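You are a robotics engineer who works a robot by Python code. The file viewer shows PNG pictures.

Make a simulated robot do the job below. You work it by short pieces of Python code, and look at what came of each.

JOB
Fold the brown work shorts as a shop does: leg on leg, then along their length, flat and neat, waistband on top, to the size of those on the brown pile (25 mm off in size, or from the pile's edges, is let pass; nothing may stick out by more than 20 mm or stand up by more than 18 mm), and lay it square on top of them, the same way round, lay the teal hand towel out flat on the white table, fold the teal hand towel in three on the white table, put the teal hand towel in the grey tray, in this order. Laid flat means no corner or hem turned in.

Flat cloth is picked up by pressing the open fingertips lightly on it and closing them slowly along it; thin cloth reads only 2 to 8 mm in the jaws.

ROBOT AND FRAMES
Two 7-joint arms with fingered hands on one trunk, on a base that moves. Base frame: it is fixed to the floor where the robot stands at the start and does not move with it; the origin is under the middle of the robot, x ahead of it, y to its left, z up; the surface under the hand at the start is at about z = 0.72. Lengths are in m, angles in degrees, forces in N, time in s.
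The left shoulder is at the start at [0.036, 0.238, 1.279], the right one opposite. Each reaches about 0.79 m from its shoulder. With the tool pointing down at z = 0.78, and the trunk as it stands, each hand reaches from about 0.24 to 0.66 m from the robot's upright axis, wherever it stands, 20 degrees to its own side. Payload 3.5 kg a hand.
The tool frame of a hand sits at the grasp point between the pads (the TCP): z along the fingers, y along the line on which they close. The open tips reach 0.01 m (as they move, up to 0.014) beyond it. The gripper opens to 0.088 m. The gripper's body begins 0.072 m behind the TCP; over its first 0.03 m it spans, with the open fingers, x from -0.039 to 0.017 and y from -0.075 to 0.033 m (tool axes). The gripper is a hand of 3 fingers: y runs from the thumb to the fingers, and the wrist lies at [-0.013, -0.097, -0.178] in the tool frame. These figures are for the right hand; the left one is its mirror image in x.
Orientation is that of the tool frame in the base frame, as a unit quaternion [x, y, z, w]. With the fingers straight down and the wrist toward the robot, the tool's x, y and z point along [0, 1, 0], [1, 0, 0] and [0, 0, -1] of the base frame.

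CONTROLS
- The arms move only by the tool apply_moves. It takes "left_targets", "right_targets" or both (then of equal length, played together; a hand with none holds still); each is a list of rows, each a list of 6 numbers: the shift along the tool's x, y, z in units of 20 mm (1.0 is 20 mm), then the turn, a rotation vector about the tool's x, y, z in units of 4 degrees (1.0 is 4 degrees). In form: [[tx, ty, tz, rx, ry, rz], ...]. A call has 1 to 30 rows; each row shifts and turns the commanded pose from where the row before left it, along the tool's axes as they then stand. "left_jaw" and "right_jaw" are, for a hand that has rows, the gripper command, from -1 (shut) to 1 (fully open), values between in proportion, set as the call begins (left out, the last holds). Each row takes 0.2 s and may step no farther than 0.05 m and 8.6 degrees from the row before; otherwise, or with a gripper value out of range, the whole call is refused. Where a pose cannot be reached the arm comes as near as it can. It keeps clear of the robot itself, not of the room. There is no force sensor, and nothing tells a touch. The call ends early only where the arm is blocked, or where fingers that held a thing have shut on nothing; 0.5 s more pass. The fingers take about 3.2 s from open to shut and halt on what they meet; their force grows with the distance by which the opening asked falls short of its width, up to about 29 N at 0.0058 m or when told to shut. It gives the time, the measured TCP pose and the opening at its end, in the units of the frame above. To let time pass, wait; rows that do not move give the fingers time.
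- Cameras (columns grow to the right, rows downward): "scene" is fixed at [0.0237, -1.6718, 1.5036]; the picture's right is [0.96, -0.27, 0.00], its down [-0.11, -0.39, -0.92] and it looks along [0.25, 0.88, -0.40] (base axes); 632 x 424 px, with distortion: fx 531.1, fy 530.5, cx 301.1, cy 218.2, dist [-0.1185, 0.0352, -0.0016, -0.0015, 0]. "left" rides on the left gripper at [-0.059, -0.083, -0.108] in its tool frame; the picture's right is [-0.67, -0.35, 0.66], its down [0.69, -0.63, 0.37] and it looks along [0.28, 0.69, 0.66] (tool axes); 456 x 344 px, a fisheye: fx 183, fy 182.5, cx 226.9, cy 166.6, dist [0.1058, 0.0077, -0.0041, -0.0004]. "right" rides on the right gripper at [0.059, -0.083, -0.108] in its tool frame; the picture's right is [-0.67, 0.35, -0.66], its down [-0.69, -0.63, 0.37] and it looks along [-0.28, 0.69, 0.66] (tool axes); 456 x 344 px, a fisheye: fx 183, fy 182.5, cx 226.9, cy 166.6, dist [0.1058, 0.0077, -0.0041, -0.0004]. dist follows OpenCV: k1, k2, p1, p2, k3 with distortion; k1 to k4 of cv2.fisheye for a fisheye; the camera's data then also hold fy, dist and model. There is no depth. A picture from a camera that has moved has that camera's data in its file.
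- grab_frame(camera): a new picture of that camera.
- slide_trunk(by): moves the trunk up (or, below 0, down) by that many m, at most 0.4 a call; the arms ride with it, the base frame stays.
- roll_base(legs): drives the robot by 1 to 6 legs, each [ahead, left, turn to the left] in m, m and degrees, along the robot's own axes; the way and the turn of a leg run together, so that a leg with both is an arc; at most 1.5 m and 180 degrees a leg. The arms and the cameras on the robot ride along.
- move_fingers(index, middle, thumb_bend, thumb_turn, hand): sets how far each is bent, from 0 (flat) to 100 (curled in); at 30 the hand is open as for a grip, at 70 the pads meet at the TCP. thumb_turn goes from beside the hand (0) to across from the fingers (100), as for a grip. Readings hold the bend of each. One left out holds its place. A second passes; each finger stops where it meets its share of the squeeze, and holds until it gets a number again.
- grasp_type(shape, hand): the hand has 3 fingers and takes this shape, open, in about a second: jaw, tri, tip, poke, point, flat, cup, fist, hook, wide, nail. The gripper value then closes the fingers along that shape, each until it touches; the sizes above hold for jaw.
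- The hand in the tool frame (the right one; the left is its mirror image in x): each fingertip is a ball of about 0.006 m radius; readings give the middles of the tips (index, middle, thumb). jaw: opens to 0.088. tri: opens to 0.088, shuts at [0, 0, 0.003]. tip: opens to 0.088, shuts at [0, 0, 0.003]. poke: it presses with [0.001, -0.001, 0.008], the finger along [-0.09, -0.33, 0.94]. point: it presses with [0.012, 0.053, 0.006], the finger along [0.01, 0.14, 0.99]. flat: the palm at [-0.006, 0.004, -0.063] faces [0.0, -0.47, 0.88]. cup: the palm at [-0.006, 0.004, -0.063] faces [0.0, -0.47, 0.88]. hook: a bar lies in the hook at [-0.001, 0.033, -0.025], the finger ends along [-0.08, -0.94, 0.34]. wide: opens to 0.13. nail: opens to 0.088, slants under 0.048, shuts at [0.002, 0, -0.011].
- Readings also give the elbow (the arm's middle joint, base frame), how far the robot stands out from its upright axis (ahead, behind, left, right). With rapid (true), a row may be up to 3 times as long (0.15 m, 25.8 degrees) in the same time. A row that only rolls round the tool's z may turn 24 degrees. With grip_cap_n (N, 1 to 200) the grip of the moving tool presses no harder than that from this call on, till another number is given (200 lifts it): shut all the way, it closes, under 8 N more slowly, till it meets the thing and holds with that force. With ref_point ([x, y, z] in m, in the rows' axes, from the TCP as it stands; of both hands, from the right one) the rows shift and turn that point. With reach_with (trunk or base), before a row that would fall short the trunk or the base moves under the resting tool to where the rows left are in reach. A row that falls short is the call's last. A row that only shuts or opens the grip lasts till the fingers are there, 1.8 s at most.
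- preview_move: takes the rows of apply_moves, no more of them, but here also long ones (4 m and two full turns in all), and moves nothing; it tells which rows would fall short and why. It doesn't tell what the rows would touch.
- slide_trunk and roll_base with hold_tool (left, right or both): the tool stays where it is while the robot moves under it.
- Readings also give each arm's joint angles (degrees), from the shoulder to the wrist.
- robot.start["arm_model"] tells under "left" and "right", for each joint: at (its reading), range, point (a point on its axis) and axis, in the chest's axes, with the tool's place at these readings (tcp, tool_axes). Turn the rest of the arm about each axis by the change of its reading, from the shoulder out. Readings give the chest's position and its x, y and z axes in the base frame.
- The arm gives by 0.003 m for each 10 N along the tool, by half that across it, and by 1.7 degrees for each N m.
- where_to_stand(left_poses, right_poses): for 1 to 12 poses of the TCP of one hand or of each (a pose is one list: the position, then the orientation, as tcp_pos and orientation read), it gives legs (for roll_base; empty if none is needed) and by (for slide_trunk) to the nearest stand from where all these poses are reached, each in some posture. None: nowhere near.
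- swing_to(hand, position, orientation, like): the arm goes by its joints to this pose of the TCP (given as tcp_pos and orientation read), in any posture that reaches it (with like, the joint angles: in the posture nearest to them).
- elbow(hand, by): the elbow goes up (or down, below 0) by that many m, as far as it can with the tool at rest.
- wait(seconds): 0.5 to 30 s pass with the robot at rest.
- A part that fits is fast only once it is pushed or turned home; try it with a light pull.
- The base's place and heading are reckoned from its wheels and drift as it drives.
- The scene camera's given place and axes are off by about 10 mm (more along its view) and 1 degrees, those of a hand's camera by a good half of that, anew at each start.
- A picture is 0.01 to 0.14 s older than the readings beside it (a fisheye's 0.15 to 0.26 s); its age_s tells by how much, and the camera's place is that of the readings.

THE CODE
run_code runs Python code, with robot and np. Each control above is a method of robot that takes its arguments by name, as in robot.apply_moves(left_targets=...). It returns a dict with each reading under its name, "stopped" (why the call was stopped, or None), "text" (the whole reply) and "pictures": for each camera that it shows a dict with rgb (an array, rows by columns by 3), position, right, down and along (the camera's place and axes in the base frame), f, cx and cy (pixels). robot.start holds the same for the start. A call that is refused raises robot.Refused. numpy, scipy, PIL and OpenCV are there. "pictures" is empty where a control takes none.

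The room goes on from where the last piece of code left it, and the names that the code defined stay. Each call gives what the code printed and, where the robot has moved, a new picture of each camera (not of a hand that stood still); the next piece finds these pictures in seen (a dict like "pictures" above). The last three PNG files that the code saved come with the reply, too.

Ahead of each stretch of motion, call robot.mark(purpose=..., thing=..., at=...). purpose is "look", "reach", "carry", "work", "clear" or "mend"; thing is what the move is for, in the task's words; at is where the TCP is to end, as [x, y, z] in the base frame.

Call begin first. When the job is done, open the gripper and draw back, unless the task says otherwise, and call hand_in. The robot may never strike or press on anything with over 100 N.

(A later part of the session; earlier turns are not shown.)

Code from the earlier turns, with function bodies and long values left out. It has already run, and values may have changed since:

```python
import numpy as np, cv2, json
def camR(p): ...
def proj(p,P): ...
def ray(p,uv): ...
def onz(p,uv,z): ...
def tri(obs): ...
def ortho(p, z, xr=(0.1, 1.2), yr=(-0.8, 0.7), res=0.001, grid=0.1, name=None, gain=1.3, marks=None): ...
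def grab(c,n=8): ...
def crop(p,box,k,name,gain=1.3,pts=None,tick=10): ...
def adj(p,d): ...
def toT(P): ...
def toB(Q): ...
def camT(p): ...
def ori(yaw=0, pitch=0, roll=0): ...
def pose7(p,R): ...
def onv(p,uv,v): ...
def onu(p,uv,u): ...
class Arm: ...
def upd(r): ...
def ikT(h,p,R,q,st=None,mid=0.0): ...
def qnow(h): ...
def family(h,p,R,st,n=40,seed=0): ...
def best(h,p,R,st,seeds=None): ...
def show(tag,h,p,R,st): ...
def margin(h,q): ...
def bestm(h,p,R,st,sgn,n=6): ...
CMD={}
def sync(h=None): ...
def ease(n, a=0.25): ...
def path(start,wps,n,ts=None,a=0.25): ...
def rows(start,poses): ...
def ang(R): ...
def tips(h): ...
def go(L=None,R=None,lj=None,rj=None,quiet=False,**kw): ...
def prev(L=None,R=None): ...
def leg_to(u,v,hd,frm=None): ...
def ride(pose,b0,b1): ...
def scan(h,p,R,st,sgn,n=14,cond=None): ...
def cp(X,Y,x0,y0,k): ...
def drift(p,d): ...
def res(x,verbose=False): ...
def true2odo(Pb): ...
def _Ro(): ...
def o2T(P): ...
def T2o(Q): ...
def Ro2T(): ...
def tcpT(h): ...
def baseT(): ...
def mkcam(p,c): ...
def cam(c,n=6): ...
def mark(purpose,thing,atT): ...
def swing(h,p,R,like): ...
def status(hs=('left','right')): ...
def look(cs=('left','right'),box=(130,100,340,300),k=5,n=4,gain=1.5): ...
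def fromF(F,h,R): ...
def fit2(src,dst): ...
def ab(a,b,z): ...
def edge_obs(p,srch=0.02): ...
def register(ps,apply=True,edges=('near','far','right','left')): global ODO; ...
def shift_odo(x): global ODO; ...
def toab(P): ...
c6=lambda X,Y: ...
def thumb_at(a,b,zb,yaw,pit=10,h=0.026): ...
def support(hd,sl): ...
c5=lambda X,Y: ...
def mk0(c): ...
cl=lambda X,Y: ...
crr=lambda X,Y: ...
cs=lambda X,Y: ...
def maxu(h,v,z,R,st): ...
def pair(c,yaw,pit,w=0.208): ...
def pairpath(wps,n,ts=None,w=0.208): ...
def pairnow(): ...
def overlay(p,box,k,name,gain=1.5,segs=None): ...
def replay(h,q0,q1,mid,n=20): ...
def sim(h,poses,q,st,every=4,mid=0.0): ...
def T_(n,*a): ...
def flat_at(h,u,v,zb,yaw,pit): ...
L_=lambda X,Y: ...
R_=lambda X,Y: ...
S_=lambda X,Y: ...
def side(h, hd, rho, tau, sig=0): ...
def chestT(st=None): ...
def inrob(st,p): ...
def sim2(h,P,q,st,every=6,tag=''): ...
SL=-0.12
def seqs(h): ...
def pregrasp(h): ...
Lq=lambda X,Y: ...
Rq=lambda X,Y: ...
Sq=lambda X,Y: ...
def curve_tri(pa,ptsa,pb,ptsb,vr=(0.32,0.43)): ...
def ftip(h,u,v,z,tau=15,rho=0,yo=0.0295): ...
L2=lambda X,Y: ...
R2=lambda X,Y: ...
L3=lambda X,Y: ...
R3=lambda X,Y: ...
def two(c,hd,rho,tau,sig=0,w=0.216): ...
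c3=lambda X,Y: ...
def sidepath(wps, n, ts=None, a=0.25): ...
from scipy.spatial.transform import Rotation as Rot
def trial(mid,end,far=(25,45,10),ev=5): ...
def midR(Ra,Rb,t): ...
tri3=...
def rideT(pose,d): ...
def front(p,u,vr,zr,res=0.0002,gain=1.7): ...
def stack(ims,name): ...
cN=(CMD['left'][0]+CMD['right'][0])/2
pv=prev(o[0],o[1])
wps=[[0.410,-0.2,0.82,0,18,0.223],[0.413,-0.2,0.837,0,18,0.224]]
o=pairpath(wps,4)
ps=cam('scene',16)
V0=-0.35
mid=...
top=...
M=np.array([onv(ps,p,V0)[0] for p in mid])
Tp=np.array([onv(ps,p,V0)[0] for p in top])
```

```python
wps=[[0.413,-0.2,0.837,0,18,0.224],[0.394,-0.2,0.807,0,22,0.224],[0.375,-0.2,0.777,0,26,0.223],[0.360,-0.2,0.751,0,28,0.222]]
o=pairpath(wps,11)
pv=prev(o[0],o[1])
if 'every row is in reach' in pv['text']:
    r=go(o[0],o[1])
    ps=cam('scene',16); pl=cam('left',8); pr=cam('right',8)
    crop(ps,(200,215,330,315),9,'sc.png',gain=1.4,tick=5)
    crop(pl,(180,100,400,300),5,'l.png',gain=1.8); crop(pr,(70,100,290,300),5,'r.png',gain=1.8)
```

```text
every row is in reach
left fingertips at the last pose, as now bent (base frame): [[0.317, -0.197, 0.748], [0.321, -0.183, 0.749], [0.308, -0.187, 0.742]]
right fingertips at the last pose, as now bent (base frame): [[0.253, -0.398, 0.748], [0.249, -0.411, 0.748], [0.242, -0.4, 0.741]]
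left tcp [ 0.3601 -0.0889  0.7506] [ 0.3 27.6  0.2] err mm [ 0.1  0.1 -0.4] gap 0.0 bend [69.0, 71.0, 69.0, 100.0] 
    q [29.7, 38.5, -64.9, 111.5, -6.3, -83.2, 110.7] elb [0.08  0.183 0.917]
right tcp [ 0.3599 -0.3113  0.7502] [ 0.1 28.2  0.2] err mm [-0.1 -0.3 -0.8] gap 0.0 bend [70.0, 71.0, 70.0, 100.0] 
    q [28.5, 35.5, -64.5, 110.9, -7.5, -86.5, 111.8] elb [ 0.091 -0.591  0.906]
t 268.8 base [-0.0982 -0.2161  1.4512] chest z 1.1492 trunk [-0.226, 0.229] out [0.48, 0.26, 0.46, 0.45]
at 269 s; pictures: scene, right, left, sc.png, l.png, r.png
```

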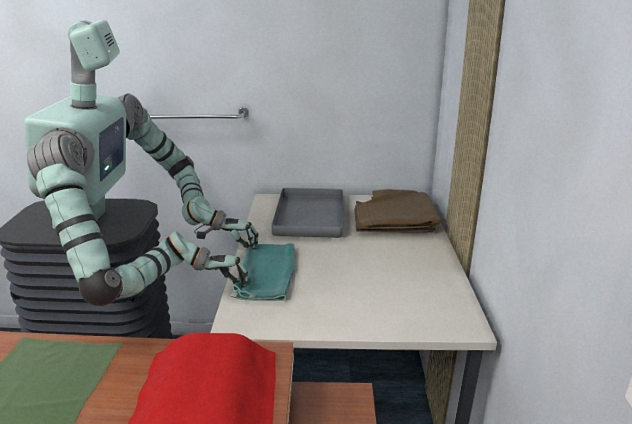

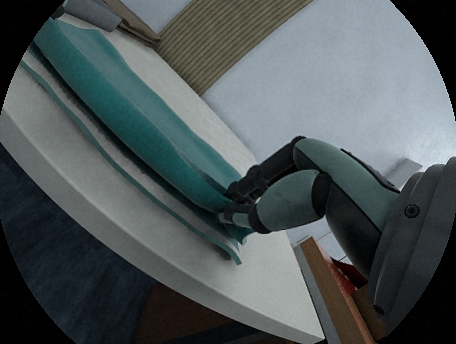

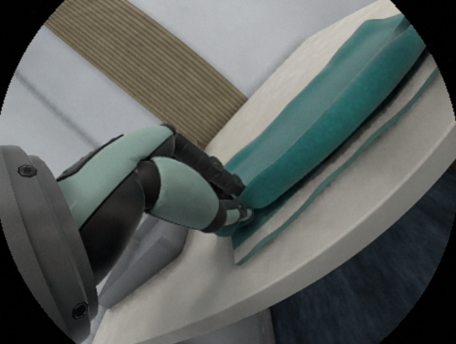

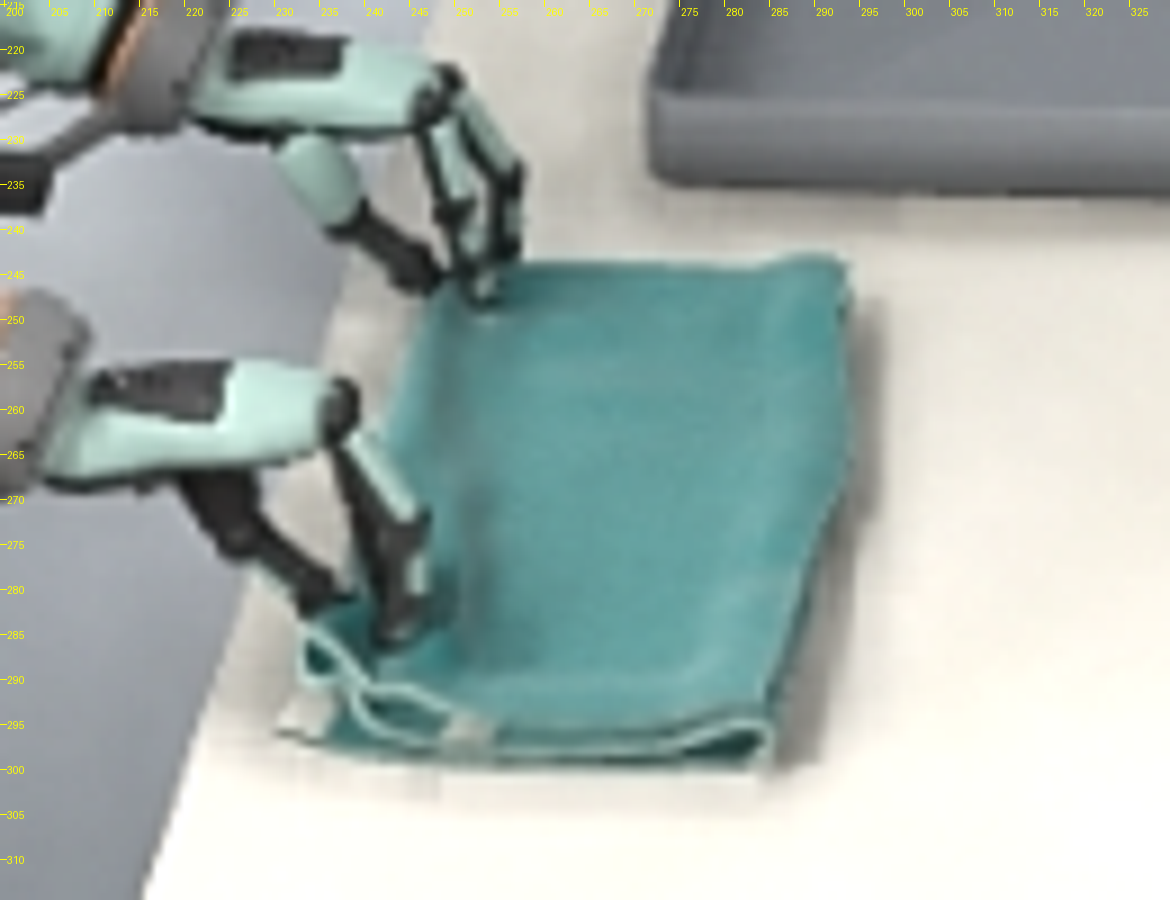

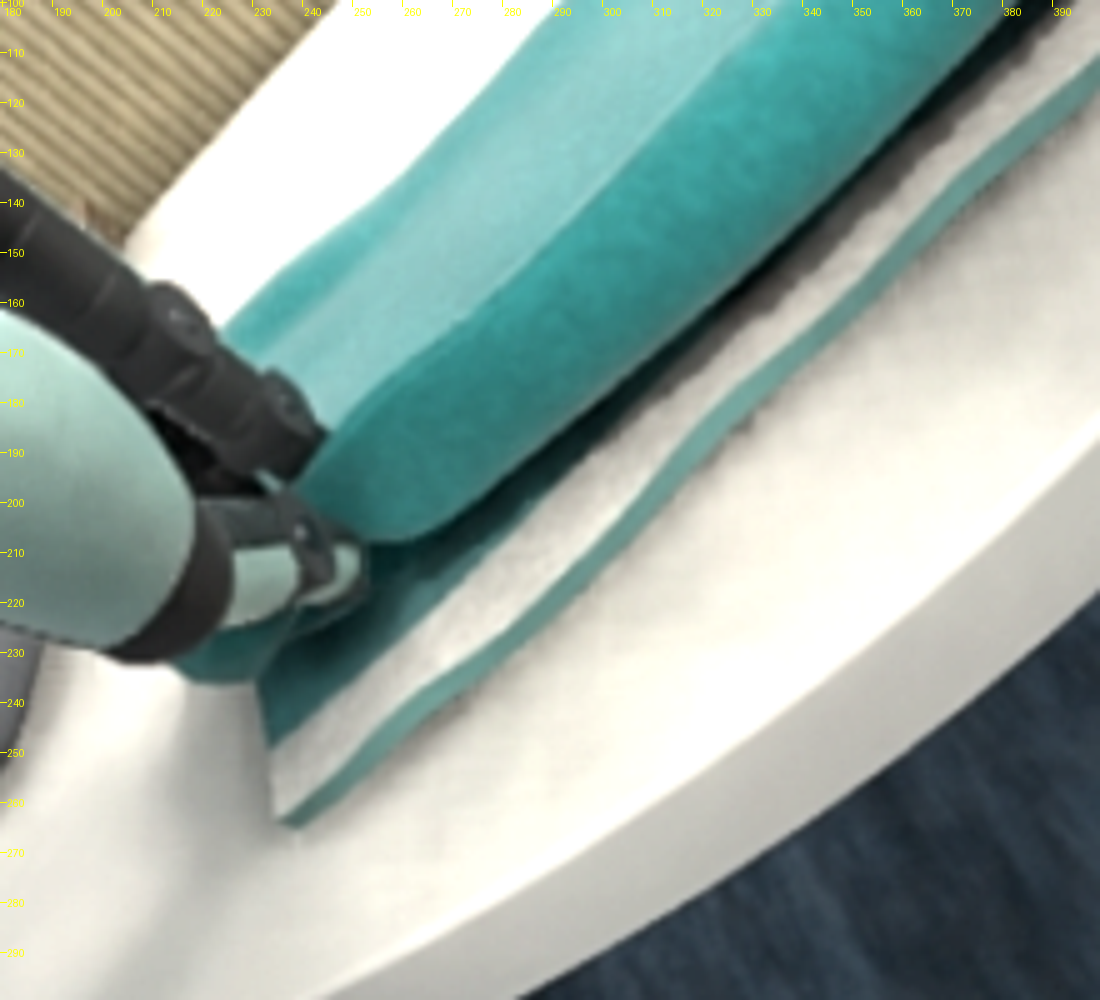

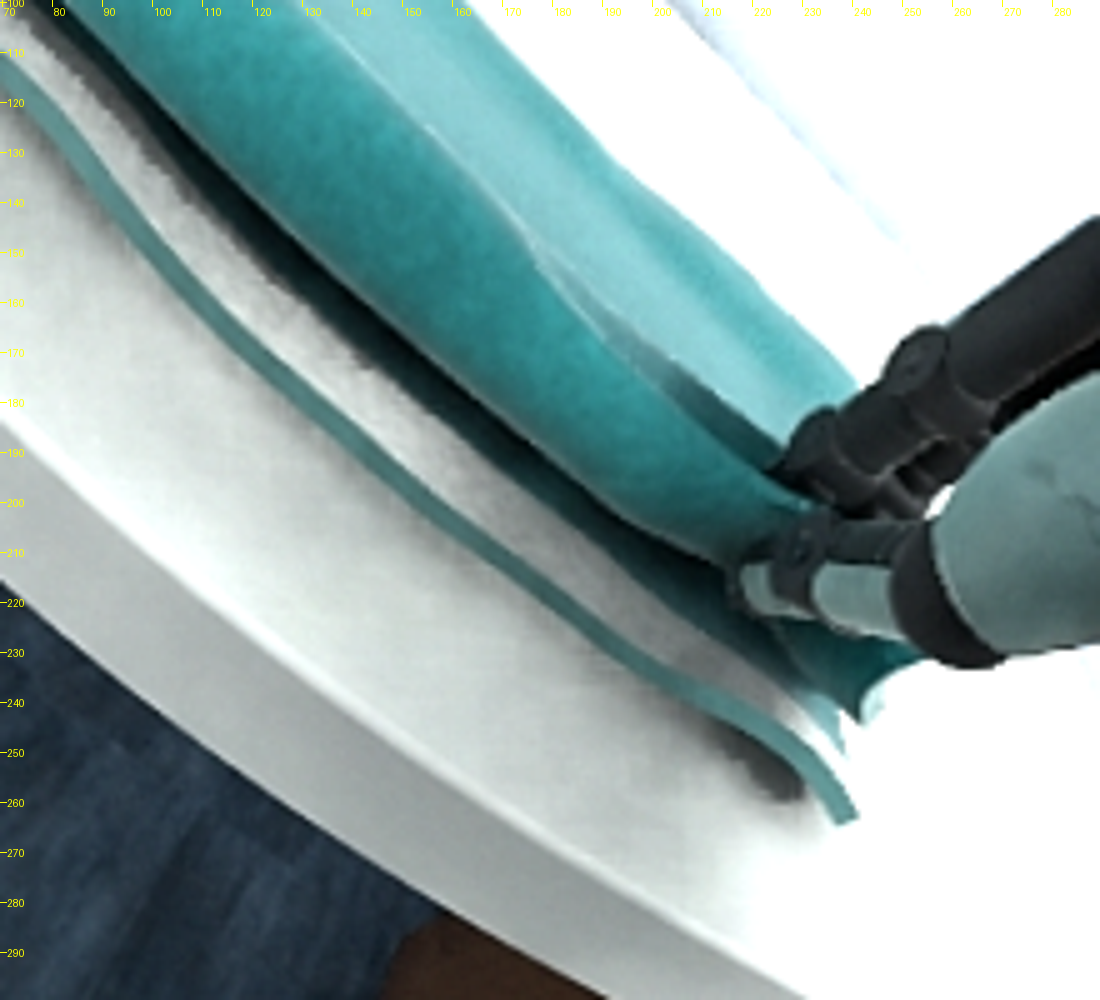

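```python
mark('clear','teal hand towel',[0.36,-0.2,0.81])
r=go([CMD['left']],[CMD['right']],-0.25,-0.25)
wps=[[0.360,-0.2,0.751,0,28,0.222],[0.345,-0.2,0.757,0,27,0.222],[0.340,-0.2,0.785,0,20,0.222],[0.37,-0.2,0.81,0,8,0.222]]
o=pairpath(wps,10,ts=[0.3,0.62,1.0])
pv=prev(o[0],o[1])
if 'every row is in reach' in pv['text']:
    r=go(o[0],o[1],0.0,0.0)
    ps=cam('scene',16); pl=cam('left',8); pr=cam('right',8)
    crop(ps,(200,215,330,315),9,'sc.png',gain=1.4,tick=5)
    tri3((0.29,0.55),(-0.40,0.0),z=0.737,res=0.0007)
```

```text
left tcp [ 0.3601 -0.0889  0.7497] [ 0.3 27.6  0.2] err mm [ 0.1  0.1 -1.3] gap 0.0335 bend [55.0, 55.0, 55.0, 100.0] 
    q [29.7, 38.5, -65.0, 111.4, -6.5, -83.1, 110.7] elb [0.08  0.183 0.917]
right tcp [ 0.3599 -0.3114  0.7498] [ 0.1 28.2  0.2] err mm [-0.1 -0.4 -1.2] gap 0.0335 bend [55.0, 56.0, 54.0, 100.0] 
    q [28.5, 35.4, -64.6, 110.9, -7.5, -86.5, 111.8] elb [ 0.091 -0.591  0.906]
t 270.3 base [-0.0982 -0.2161  1.4512] chest z 1.1492 trunk [-0.226, 0.229] out [0.5, 0.26, 0.46, 0.45]
every row is in reach
left fingertips at the last pose, as now bent (base frame): [[0.345, -0.205, 0.809], [0.348, -0.191, 0.809], [0.302, -0.186, 0.803]]
right fingertips at the last pose, as now bent (base frame): [[0.28, -0.407, 0.808], [0.276, -0.421, 0.809], [0.235, -0.399, 0.803]]
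left tcp [ 0.3705 -0.0888  0.8093] [-0.   8.  -0.2] err mm [ 0.5  0.2 -0.7] gap 0.0422 bend [50.0, 50.0, 51.0, 100.0] 
    q [37.4, 38.9, -50.9, 118.8, 36.5, -99.0, 97.4] elb [0.121 0.18  0.941]
right tcp [ 0.37   -0.3113  0.8089] [0.3 8.3 0.1] err mm [-0.  -0.3 -1.1] gap 0.0426 bend [50.0, 50.0, 52.0, 100.0] 
    q [34.5, 33.9, -48.4, 118.8, 34.2, -103.7, 97.2] elb [ 0.127 -0.581  0.92 ]
t 272.7 base [-0.0982 -0.2161  1.4512] chest z 1.1486 trunk [-0.226, 0.229] out [0.52, 0.26, 0.46, 0.44]
at 273 s; pictures: scene, right, left, sc.png, o.png
```

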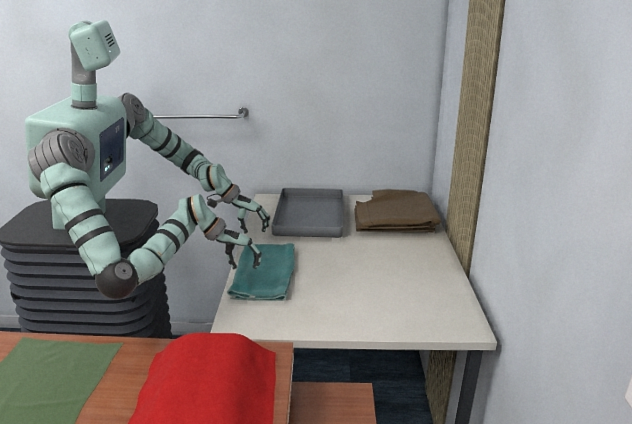

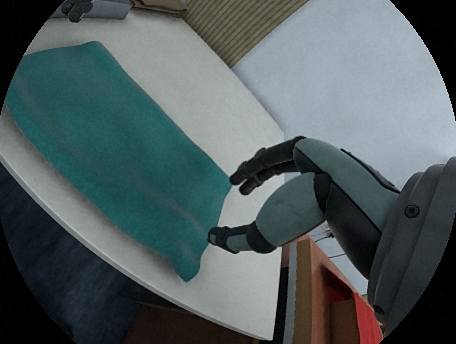

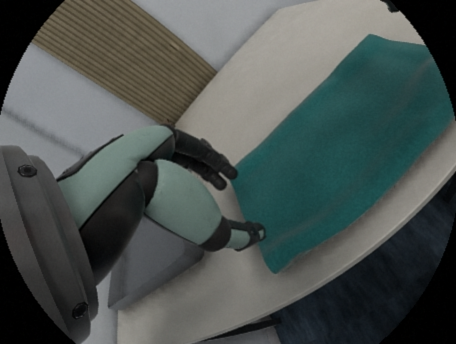

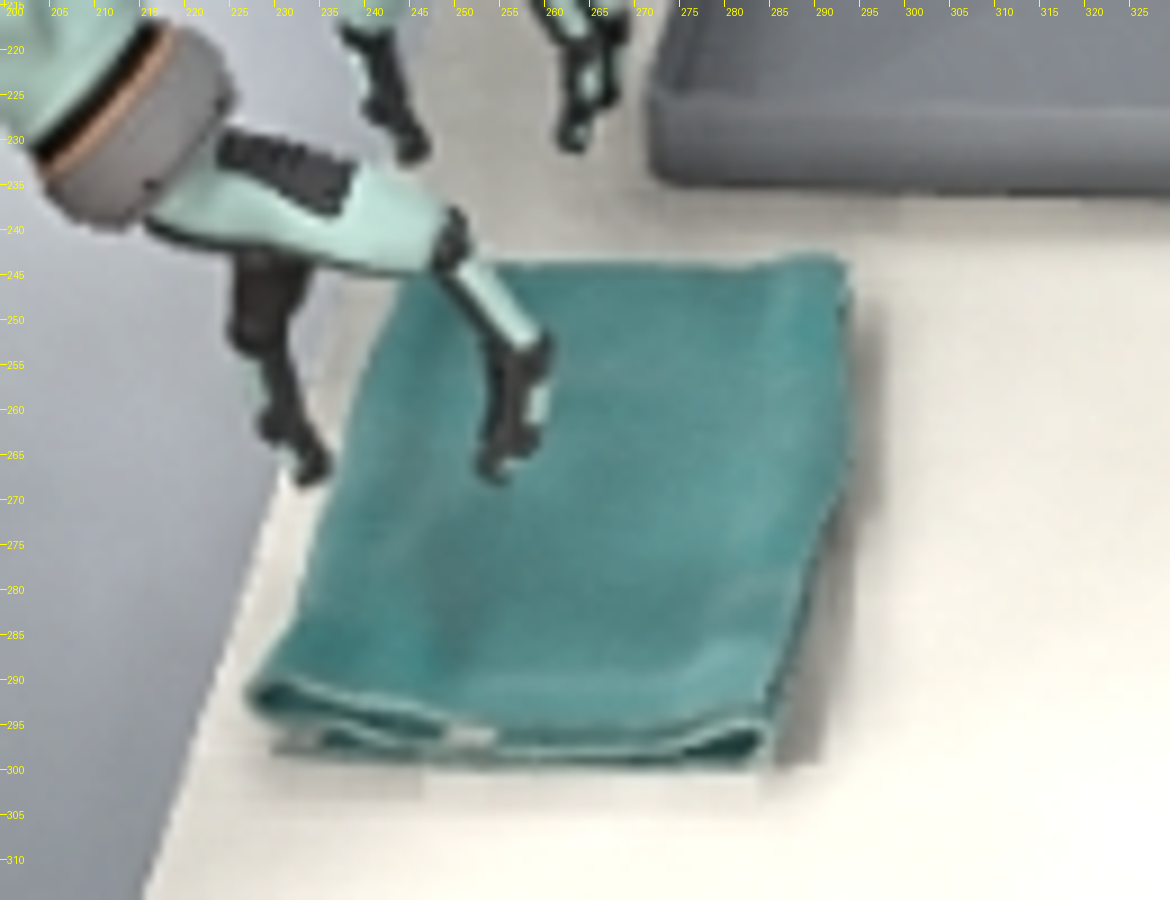

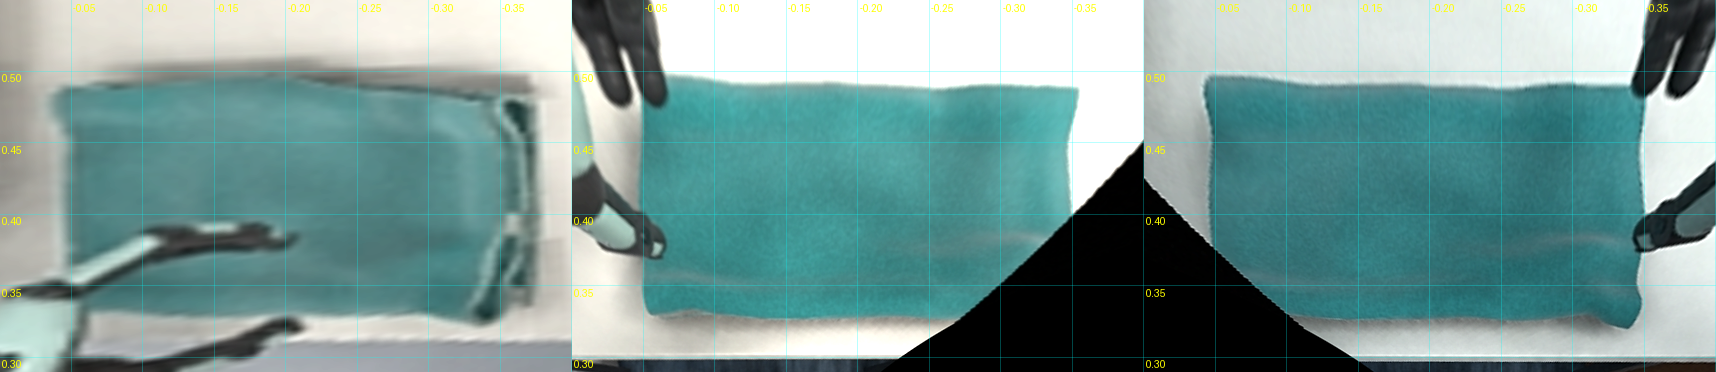

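```python
sync(); cN=(CMD['left'][0]+CMD['right'][0])/2
wA=[[*cN,0,8,0.222],[0.45,-0.2,0.795,-1,-5,0.222],[0.474,-0.2,0.765,-1.8,-10,0.222],[0.474,-0.2,0.7357,-1.8,-10,0.222],[0.457,-0.2,0.737,-1.8,-10,0.222],[0.45,-0.2,0.85,-1,0,0.222],[0.47,-0.2,0.935,0,12,0.224]]
oA=pairpath(wA,40)
qs={}
for h,P in (('left',oA[0]),('right',oA[1])):
    qs[h]=sim2(h,P,qnow(h),None,8,'')
print(qs)
def ridepose(pose,b0,b1):
    a=np.radians(b1[2]-b0[2]); Rz=Rot.from_euler('z',a).as_matrix()
    p=Rz@(pose[0]-np.array([b0[0],b0[1],0]))+np.array([b1[0],b1[1],0]); return (p,Rz@pose[1])
b0=baseT()
def traysim(st,pit0=15,pit1=15):
    L0=ridepose(oA[0][-1],b0,st); R0=ridepose(oA[1][-1],b0,st); c=(L0[0]+R0[0])/2
    w=[[*c,st[2]-b0[2],12,0.224],[0.60,0.17,0.93,2,pit0,0.224],[0.625,0.217,0.885,-1.9,pit0,0.224],[0.56,0.217,0.82,-1.9,pit0,0.224],[0.478,0.219,0.76,-1.9,pit1,0.224]]
    o=pairpath(w,40)
    print('stand',st,'c',c.round(3))
    for h,P in (('left',o[0]),('right',o[1])):
        sim2(h,[P[0]]+P,np.array(qs[h]),(*st,SL),5,'')
traysim((0.01,-0.13,18))
```

```text
l 7 [ 0.435 -0.089  0.801] e0.000/0 m45 [ 48  35 -49  99  51 -92  86] elb [0.17 0.15 0.97] wr [ 0.34 -0.07  0.98]
 l 15 [ 0.477 -0.089  0.758] e0.000/0 m51 [ 55  29 -50  75  57 -82  71] elb [0.2  0.11 0.98] wr [ 0.41 -0.07  0.95]
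 l 23 [ 0.464 -0.089  0.737] e0.000/0 m51 [ 52  28 -51  76  54 -80  72] elb [0.19 0.12 0.96] wr [ 0.4  -0.07  0.93]
 l 31 [ 0.454 -0.089  0.879] e0.000/0 m39 [  53   38  -45  104   56 -100   89] elb [0.19 0.16 0.99] wr [ 0.35 -0.07  1.05]
 l 39 [ 0.47  -0.088  0.935] e0.000/0 m35 [  56   39  -43  109   53 -102   91] elb [0.2  0.16 1.01] wr [ 0.34 -0.08  1.09]
 r 7 [ 0.432 -0.311  0.801] e0.000/0 m44 [ 45  31 -44 100  49 -99  89] elb [ 0.17 -0.55  0.95] wr [ 0.34 -0.32  0.98]
 r 15 [ 0.471 -0.311  0.758] e0.000/0 m48 [ 51  26 -45  79  53 -90  79] elb [ 0.2  -0.52  0.96] wr [ 0.41 -0.32  0.95]
 r 23 [ 0.457 -0.311  0.737] e0.000/0 m48 [ 48  26 -46  79  50 -88  79] elb [ 0.19 -0.52  0.95] wr [ 0.39 -0.32  0.93]
 r 31 [ 0.451 -0.311  0.879] e0.000/0 m38 [  50   32  -40  105   54 -108   91] elb [ 0.19 -0.55  0.97] wr [ 0.34 -0.32  1.05]
 r 39 [ 0.47  -0.312  0.935] e0.000/0 m34 [  53   34  -38  109   51 -108   91] elb [ 0.21 -0.56  0.99] wr [ 0.34 -0.32  1.09]
{'left': array([ 0.9813,  0.6788, -0.7453,  1.8946,  0.9248, -1.779 ,  1.5854]), 'right': array([ 0.9241,  0.5892, -0.664 ,  1.9034,  0.8876, -1.8907,  1.5898])}
stand (0.01, -0.13, 18) c [0.55  0.047 0.935]
 l 4 [0.532 0.179 0.935] e0.000/0 m39 [ 56  42 -42 105  52 -92  82] elb [0.18 0.33 1.02] wr [0.4  0.16 1.09]
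 l 9 [0.569 0.24  0.933] e0.000/0 m52 [ 58  47 -41  92  55 -69  59] elb [0.17 0.34 1.04] wr [0.43 0.24 1.08]
 l 14 [0.606 0.297 0.925] e0.000/0 m69 [ 62  47 -41  73  66 -53  32] elb [0.18 0.34 1.05] wr [0.47 0.31 1.07]
 l 19 [0.628 0.328 0.892] e0.000/0 m52 [ 64  41 -41  55  76 -45   9] elb [0.2  0.32 1.05] wr [0.49 0.35 1.04]
 l 24 [0.603 0.329 0.852] e0.000/0 m57 [ 58  43 -42  60  73 -41  10] elb [0.18 0.33 1.03] wr [0.46 0.35 1.  ]
 l 29 [0.551 0.329 0.809] e0.000/0 m69 [ 47  48 -41  72  65 -37  16] elb [0.13 0.35 1.  ] wr [0.41 0.35 0.96]
 l 34 [0.506 0.33  0.776] e0.000/0 m65 [ 38  51 -39  79  59 -33  19] elb [0.09 0.36 0.99] wr [0.37 0.35 0.92]
 l 39 [0.485 0.331 0.762] e0.000/0 m62 [ 34  52 -38  82  57 -31  20] elb [0.07 0.36 0.98] wr [0.35 0.35 0.91]
 l 40 [0.482 0.331 0.76 ] e0.000/0 m62 [ 34  52 -38  82  56 -31  20] elb [0.07 0.36 0.98] wr [0.34 0.35 0.91]
 r 4 [ 0.586 -0.039  0.935] e0.000/0 m39 [  55   29  -40  105   48 -111   95] elb [ 0.4  -0.35  0.99] wr [ 0.46 -0.08  1.09]
 r 9 [0.595 0.017 0.933] e0.000/0 m41 [  62   18  -43   91   41 -114  102] elb [ 0.4  -0.28  0.99] wr [ 0.46 -0.01  1.08]
 r 14 [0.609 0.073 0.925] e0.000/0 m31 [  70    9  -46   71   36 -109  107] elb [ 0.39 -0.21  1.02] wr [0.47 0.06 1.07]
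 r 19 [0.621 0.104 0.892] e0.000/0 m24 [ 75   2 -50  52  32 -98 108] elb [ 0.38 -0.17  1.04] wr [0.48 0.1  1.04]
 r 24 [0.596 0.105 0.852] e0.000/0 m23 [ 71   0 -53  54  29 -98 112] elb [ 0.37 -0.18  1.01] wr [0.46 0.1  1.  ]
 r 29 [0.543 0.105 0.809] e0.000/0 m21 [  63   -2  -57   60   25 -103  119] elb [ 0.35 -0.18  0.98] wr [0.4  0.1  0.96]
 r 34 [0.499 0.106 0.776] e0.000/0 m18 [  58   -5  -60   62   22 -106  124] elb [ 0.32 -0.19  0.95] wr [0.36 0.1  0.92]
 r 39 [0.477 0.107 0.762] e0.000/0 m17 [  55   -6  -62   62   21 -107  127] elb [ 0.31 -0.18  0.95] wr [0.34 0.1  0.91]
 r 40 [0.474 0.107 0.76 ] e0.000/0 m16 [  55   -6  -62   62   20 -108  127] elb [ 0.31 -0.18  0.94] wr [0.33 0.1  0.91]
at 273 s; pictures: none, as the robot has not moved
```

```python
res=ikT('left',*oA[0][-1],qs['left']+np.radians([-8,-25,22,0,0,-35,0]))
print(type(res), res if not isinstance(res,tuple) else [np.round(x,3) for x in res])
qL0=res[0] if isinstance(res,tuple) else res
sim2('left',[oA[0][-1]]*2,np.array(qL0),None,1,'tucked')
qs_keep=dict(qs); qs['left']=np.array(qL0)
traysim((0.01,-0.11,16))
```

```text
<class 'tuple'> [array([ 0.824,  0.447, -0.483,  1.885,  0.798, -1.892,  1.355]), np.float64(0.0), np.float64(0.002), array([[-0.049, -0.039,  1.144],
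       [-0.036,  0.026,  1.148],
       [ 0.021,  0.058,  1.086],
       [ 0.174,  0.115,  0.949],
       [ 0.243,  0.057,  0.983],
       [ 0.338, -0.075,  1.089],
       [ 0.38 , -0.075,  1.053]])]
tucked l 0 [ 0.47  -0.088  0.935] e0.000/0 m35 [  47   26  -28  108   46 -108   78] elb [0.17 0.11 0.95] wr [ 0.34 -0.08  1.09]
tucked l 1 [ 0.47  -0.088  0.935] e0.000/0 m35 [  47   26  -28  108   46 -108   78] elb [0.17 0.11 0.95] wr [ 0.34 -0.08  1.09]
stand (0.01, -0.11, 16) c [0.556 0.048 0.935]
 l 4 [0.54  0.18  0.935] e0.000/0 m39 [  47   30  -27  105   47 -100   71] elb [0.18 0.29 0.96] wr [0.41 0.16 1.09]
 l 9 [0.572 0.24  0.933] e0.000/0 m49 [ 49  37 -24  94  51 -81  52] elb [0.18 0.33 0.98] wr [0.43 0.24 1.08]
 l 14 [0.606 0.297 0.925] e0.000/0 m62 [ 53  39 -24  78  59 -65  31] elb [0.19 0.33 1.01] wr [0.47 0.31 1.07]
 l 19 [0.628 0.328 0.892] e0.000/0 m59 [ 56  37 -24  62  65 -55  13] elb [0.2  0.32 1.01] wr [0.49 0.35 1.04]
 l 24 [0.603 0.329 0.852] e0.000/0 m60 [ 50  38 -24  66  62 -51  12] elb [0.18 0.33 0.99] wr [0.46 0.35 1.  ]
 l 29 [0.551 0.329 0.809] e0.000/0 m63 [ 38  41 -23  77  58 -48  15] elb [0.12 0.34 0.96] wr [0.41 0.35 0.96]
 l 34 [0.506 0.33  0.776] e0.000/0 m60 [ 29  42 -22  84  55 -44  15] elb [0.08 0.35 0.94] wr [0.37 0.35 0.92]
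 l 39 [0.485 0.331 0.762] e0.000/0 m57 [ 25  43 -21  86  54 -42  15] elb [0.06 0.35 0.94] wr [0.35 0.35 0.91]
 l 40 [0.482 0.331 0.76 ] e0.000/0 m57 [ 25  43 -21  87  54 -42  14] elb [0.06 0.35 0.94] wr [0.34 0.35 0.91]
 r 4 [ 0.587 -0.039  0.935] e0.000/0 m39 [  55   29  -40  105   48 -111   94] elb [ 0.39 -0.34  0.99] wr [ 0.46 -0.08  1.09]
 r 9 [0.595 0.018 0.933] e0.000/0 m41 [  61   19  -43   92   42 -113  101] elb [ 0.4  -0.28  0.99] wr [ 0.46 -0.01  1.08]
 r 14 [0.609 0.073 0.925] e0.000/0 m32 [  69    9  -46   74   37 -109  106] elb [ 0.39 -0.21  1.02] wr [0.47 0.06 1.07]
 r 19 [0.621 0.104 0.892] e0.000/0 m25 [ 74   3 -50  56  32 -98 107] elb [ 0.38 -0.17  1.03] wr [0.48 0.1  1.04]
 r 24 [0.596 0.105 0.852] e0.000/0 m24 [ 69   1 -54  58  29 -98 111] elb [ 0.37 -0.18  1.01] wr [0.46 0.1  1.  ]
 r 29 [0.543 0.105 0.809] e0.000/0 m22 [  62   -1  -57   64   25 -104  118] elb [ 0.34 -0.18  0.97] wr [0.4  0.1  0.96]
 r 34 [0.499 0.106 0.776] e0.000/0 m19 [  56   -3  -61   66   22 -107  123] elb [ 0.32 -0.19  0.95] wr [0.36 0.1  0.92]
 r 39 [0.477 0.107 0.762] e0.000/0 m18 [  53   -4  -62   67   20 -108  126] elb [ 0.31 -0.19  0.94] wr [0.34 0.1  0.91]
 r 40 [0.474 0.107 0.76 ] e0.000/0 m18 [  53   -5  -63   67   20 -108  126] elb [ 0.31 -0.19  0.94] wr [0.33 0.1  0.91]
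at 273 s; pictures: none, as the robot has not moved
```

```python
def clear_left(P,q,st):
    out=[]
    for p,R in P:
        q,e1,e2,J=ikT('left',p,R,q,st)
        pts=np.vstack([np.linspace(J[1],J[3],8),np.linspace(J[3],J[5],8)])
        uu=np.clip(pts[:,0],-0.12,0.285)
        dr=np.sqrt((pts[:,0]-uu)**2+(np.maximum(0.38-pts[:,1],0))**2+(pts[:,2]-1.055)**2).min()
        out.append((dr,0.445-pts[:,1].max(),*J[3],e1,*np.degrees(q)))
    return np.array(out)
def traypath(st,pit0=20,pit1=15,zc=0.925):
    L0=ridepose(oA[0][-1],b0,st); R0=ridepose(oA[1][-1],b0,st); c=(L0[0]+R0[0])/2
    w=[[*c,st[2]-b0[2],12,0.224],[0.60,0.17,zc,2,pit0,0.224],[0.625,0.217,0.885,-1.9,pit0,0.224],[0.56,0.217,0.82,-1.9,pit0,0.224],[0.478,0.219,0.76,-1.9,pit1,0.224]]
    return pairpath(w,40)
np.set_printoptions(linewidth=200)
for dq in ([-8,-25,22,0,0,-35,0],[-10,-45,45,0,-10,-45,-10],[-12,-60,62,0,-25,-50,-25]):
    qL0,_,_,J=ikT('left',*oA[0][-1],qs_keep['left']+np.radians(dq))
    print('q',np.degrees(qL0).round(0),'elbow',J[3].round(3),'inrob',inrob((*b0,SL),J[3]))
    for st in ((0.01,-0.11,16),(0.0,-0.08,12),(0.01,-0.14,19)):
        o=traypath(st); C=clear_left(o[0],qL0,(*st,SL))
        print('  ',st,'rail',C[:,0].min().round(3),'wall',C[:,1].min().round(3),'err',C[:,5].max().round(4),'q6',C[:,11].min().round(),C[:,11].max().round(),'elb end',C[-1,2:5].round(3))
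```

```text
q [  47.   26.  -28.  108.   46. -108.   78.] elbow [0.174 0.115 0.949] inrob [ 0.0731 -0.0968  0.9492]
   (0.01, -0.11, 16) rail 0.056 wall 0.087 err 0.0002 q6 -106.0 -39.0 elb end [0.058 0.358 0.947]
   (0.0, -0.08, 12) rail 0.048 wall 0.06 err 0.0002 q6 -106.0 -41.0 elb end [0.06  0.385 0.943]
   (0.01, -0.14, 19) rail 0.071 wall 0.097 err 0.0002 q6 -105.0 -37.0 elb end [0.06  0.327 0.952]
q [  43.   14.  -18.  108.   38. -110.   66.] elbow [0.156 0.067 0.918] inrob [ 0.0564 -0.1447  0.9182]
   (0.01, -0.11, 16) rail 0.078 wall 0.097 err 0.0002 q6 -108.0 -46.0 elb end [0.056 0.326 0.917]
   (0.0, -0.08, 12) rail 0.072 wall 0.093 err 0.0002 q6 -108.0 -48.0 elb end [0.055 0.352 0.912]
   (0.01, -0.14, 19) rail 0.086 wall 0.097 err 0.0002 q6 -108.0 -45.0 elb end [0.06  0.299 0.924]
q [  40.    3.   -9.  108.   29. -110.   54.] elbow [0.14  0.016 0.902] inrob [ 0.0413 -0.1961  0.9022]
   (0.01, -0.11, 16) rail 0.097 wall 0.097 err 0.0002 q6 -108.0 -53.0 elb end [0.062 0.289 0.892]
   (0.0, -0.08, 12) rail 0.093 wall 0.097 err 0.0002 q6 -108.0 -54.0 elb end [0.058 0.312 0.886]
   (0.01, -0.14, 19) rail 0.102 wall 0.097 err 0.0002 q6 -108.0 -52.0 elb end [0.068 0.265 0.901]
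at 273 s; pictures: none, as the robot has not moved
```

```python
sync(); cN=(CMD['left'][0]+CMD['right'][0])/2
wps=[[*cN,0,8,0.222],[0.45,-0.2,0.797,-1,-5,0.222],[0.4745,-0.2,0.765,-1.8,-10,0.222],[0.4745,-0.2,0.7358,-1.8,-10,0.222]]
o=pairpath(wps,16)
pv=prev(o[0],o[1])
if 'every row is in reach' in pv['text']:
    mark('reach','teal hand towel',[0.4745,-0.2,0.736])
    r=go(o[0],o[1])
    for h in ('left','right'): print(h,np.round(np.array(tips(h)),4).tolist())
    ps=cam('scene',12); pl=cam('left',8); pr=cam('right',8)
    crop(ps,(200,215,330,315),9,'sc.png',gain=1.4,tick=5)
    crop(pl,(160,110,340,290),5,'l.png',gain=1.8); crop(pr,(130,110,310,290),5,'r.png',gain=1.8)
```

```text
every row is in reach
left fingertips at the last pose, as now bent (base frame): [[0.45, -0.238, 0.728], [0.456, -0.225, 0.728], [0.401, -0.215, 0.737]]
right fingertips at the last pose, as now bent (base frame): [[0.381, -0.44, 0.727], [0.376, -0.453, 0.727], [0.327, -0.426, 0.739]]
left tcp [ 0.4782 -0.0879  0.7358] [ -1.4 -10.    0.1] err mm [0.2 1.1 0. ] gap 0.0422 bend [50.0, 50.0, 51.0, 100.0] 
    q [52.7, 27.1, -49.7, 73.2, 53.4, -79.3, 70.0] elb [0.191 0.108 0.966]
right tcp [ 0.471  -0.3113  0.7359] [ -1.9 -10.   -0.1] err mm [-0.1 -0.3  0.1] gap 0.0426 bend [50.0, 50.0, 52.0, 100.0] 
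    q [49.4, 24.5, -45.5, 76.2, 49.7, -86.4, 77.4] elb [ 0.193 -0.518  0.95 ]
t 276.4 base [-0.0982 -0.2161  1.4512] chest z 1.1494 trunk [-0.226, 0.229] out [0.64, 0.26, 0.39, 0.39]
left [[0.5044, -0.0939, 0.7282], [0.5049, -0.08, 0.728], [0.4504, -0.0876, 0.7371]]
right [[0.4977, -0.3076, 0.727], [0.4977, -0.3208, 0.7275], [0.442, -0.3103, 0.7392]]
at 276 s; pictures: scene, right, left, sc.png, l.png, r.png
```

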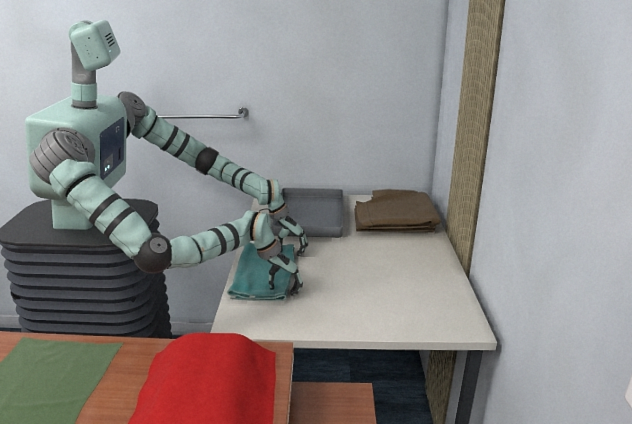

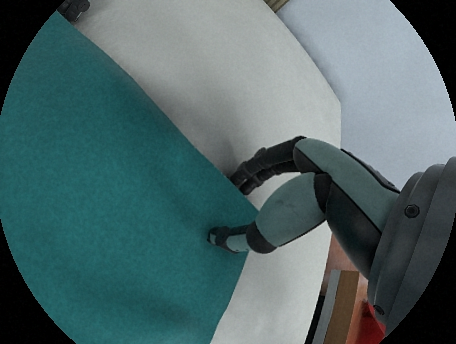

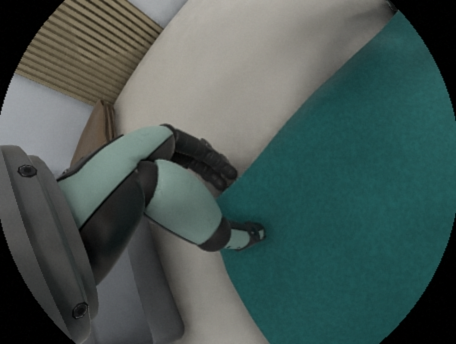

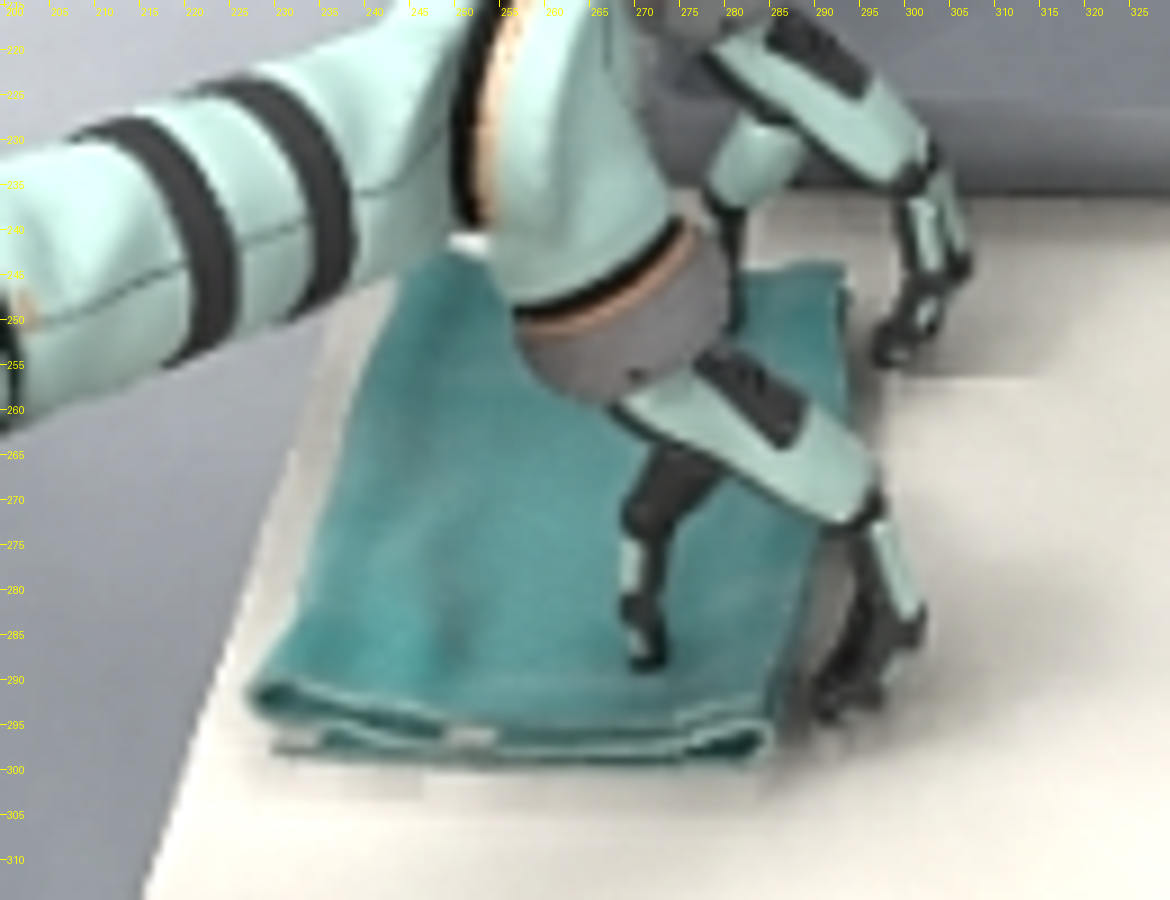

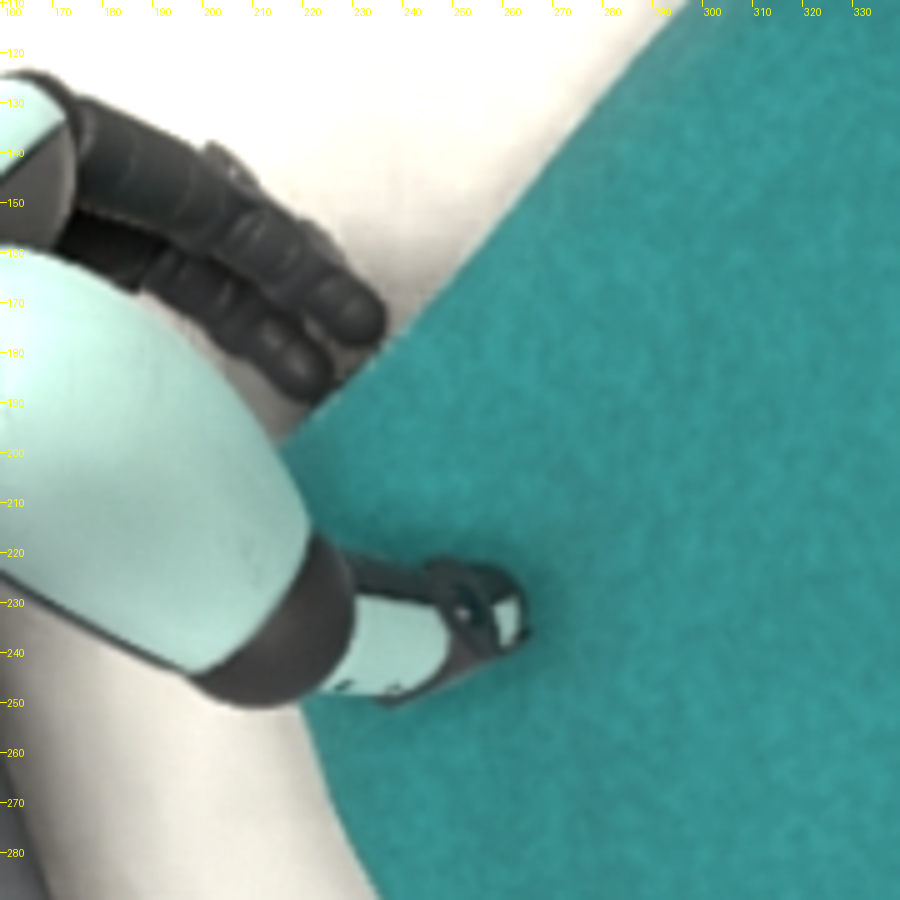

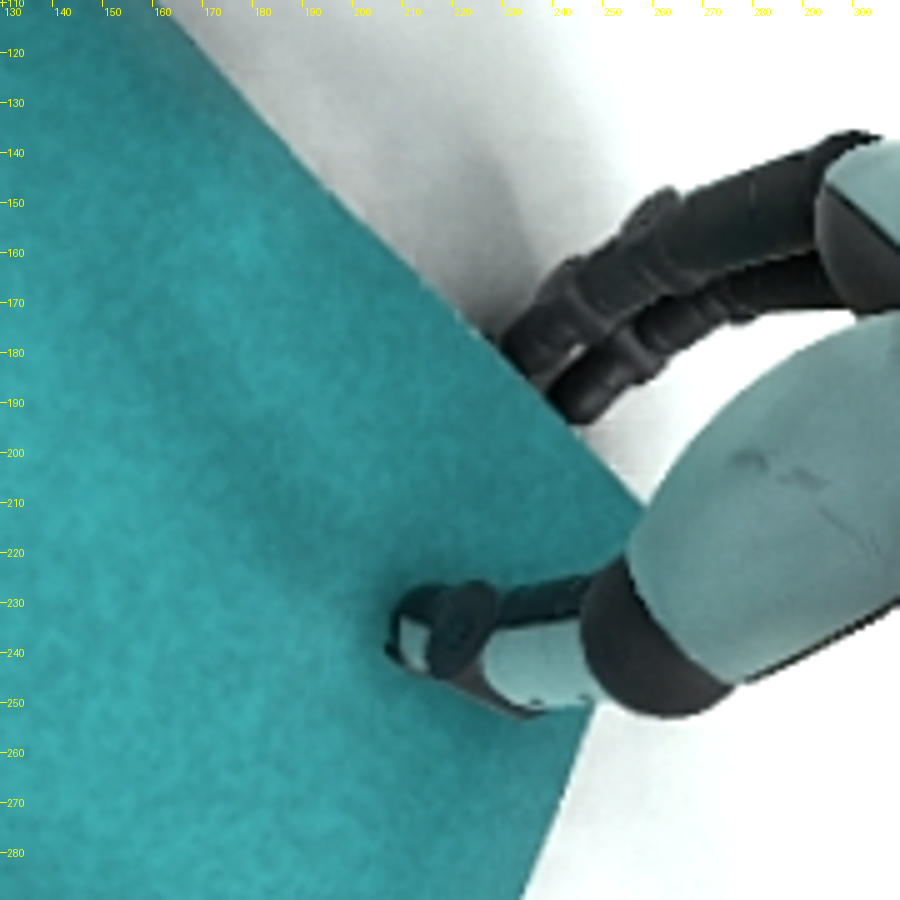

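```python
PLx=[];PRx=[]
for u,z,pit in [(0.474,0.7349,-8),(0.4718,0.7349,-8),(0.469,0.7352,-8),(0.4662,0.7355,-8),(0.4634,0.7358,-8),(0.4608,0.7361,-8),(0.4588,0.7363,-8),(0.458,0.7365,-8),(0.458,0.7366,-8)]:
    l,r_=pair([u,-0.2,z],-1.5,pit,0.222); PLx.append(l);PRx.append(r_)
r=go(PLx,PRx,-1,-1)
for h in ('left','right'): print(h,np.round(np.array(tips(h)),4).tolist())
ps=cam('scene',12); pl=cam('left',8); pr=cam('right',8)
crop(ps,(200,215,330,315),9,'sc.png',gain=1.4,tick=5)
crop(pl,(160,110,340,290),5,'l.png',gain=1.8); crop(pr,(130,110,310,290),5,'r.png',gain=1.8)
```

```text
left tcp [ 0.4607 -0.089   0.7381] [-1.3 -8.3  0.2] err mm [-0.2  0.   1.5] gap 0.0 bend [70.0, 69.0, 70.0, 100.0] 
    q [50.6, 29.5, -51.0, 80.0, 51.5, -81.0, 74.7] elb [0.182 0.122 0.961]
right tcp [ 0.4548 -0.3111  0.7376] [-1.4 -8.1  0.1] err mm [-0.3 -0.1  1. ] gap 0.0 bend [70.0, 70.0, 66.0, 100.0] 
    q [46.5, 26.0, -45.7, 82.4, 47.5, -87.8, 80.1] elb [ 0.182 -0.528  0.942]
t 278.6 base [-0.0982 -0.2161  1.4512] chest z 1.1488 trunk [-0.226, 0.229] out [0.61, 0.26, 0.41, 0.4]
left [[0.4644, -0.0938, 0.7337], [0.4662, -0.0801, 0.733], [0.4488, -0.0888, 0.736]]
right [[0.4572, -0.3054, 0.7332], [0.4577, -0.3198, 0.7335], [0.4419, -0.3109, 0.7367]]
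at 279 s; pictures: scene, right, left, sc.png, l.png, r.png
```

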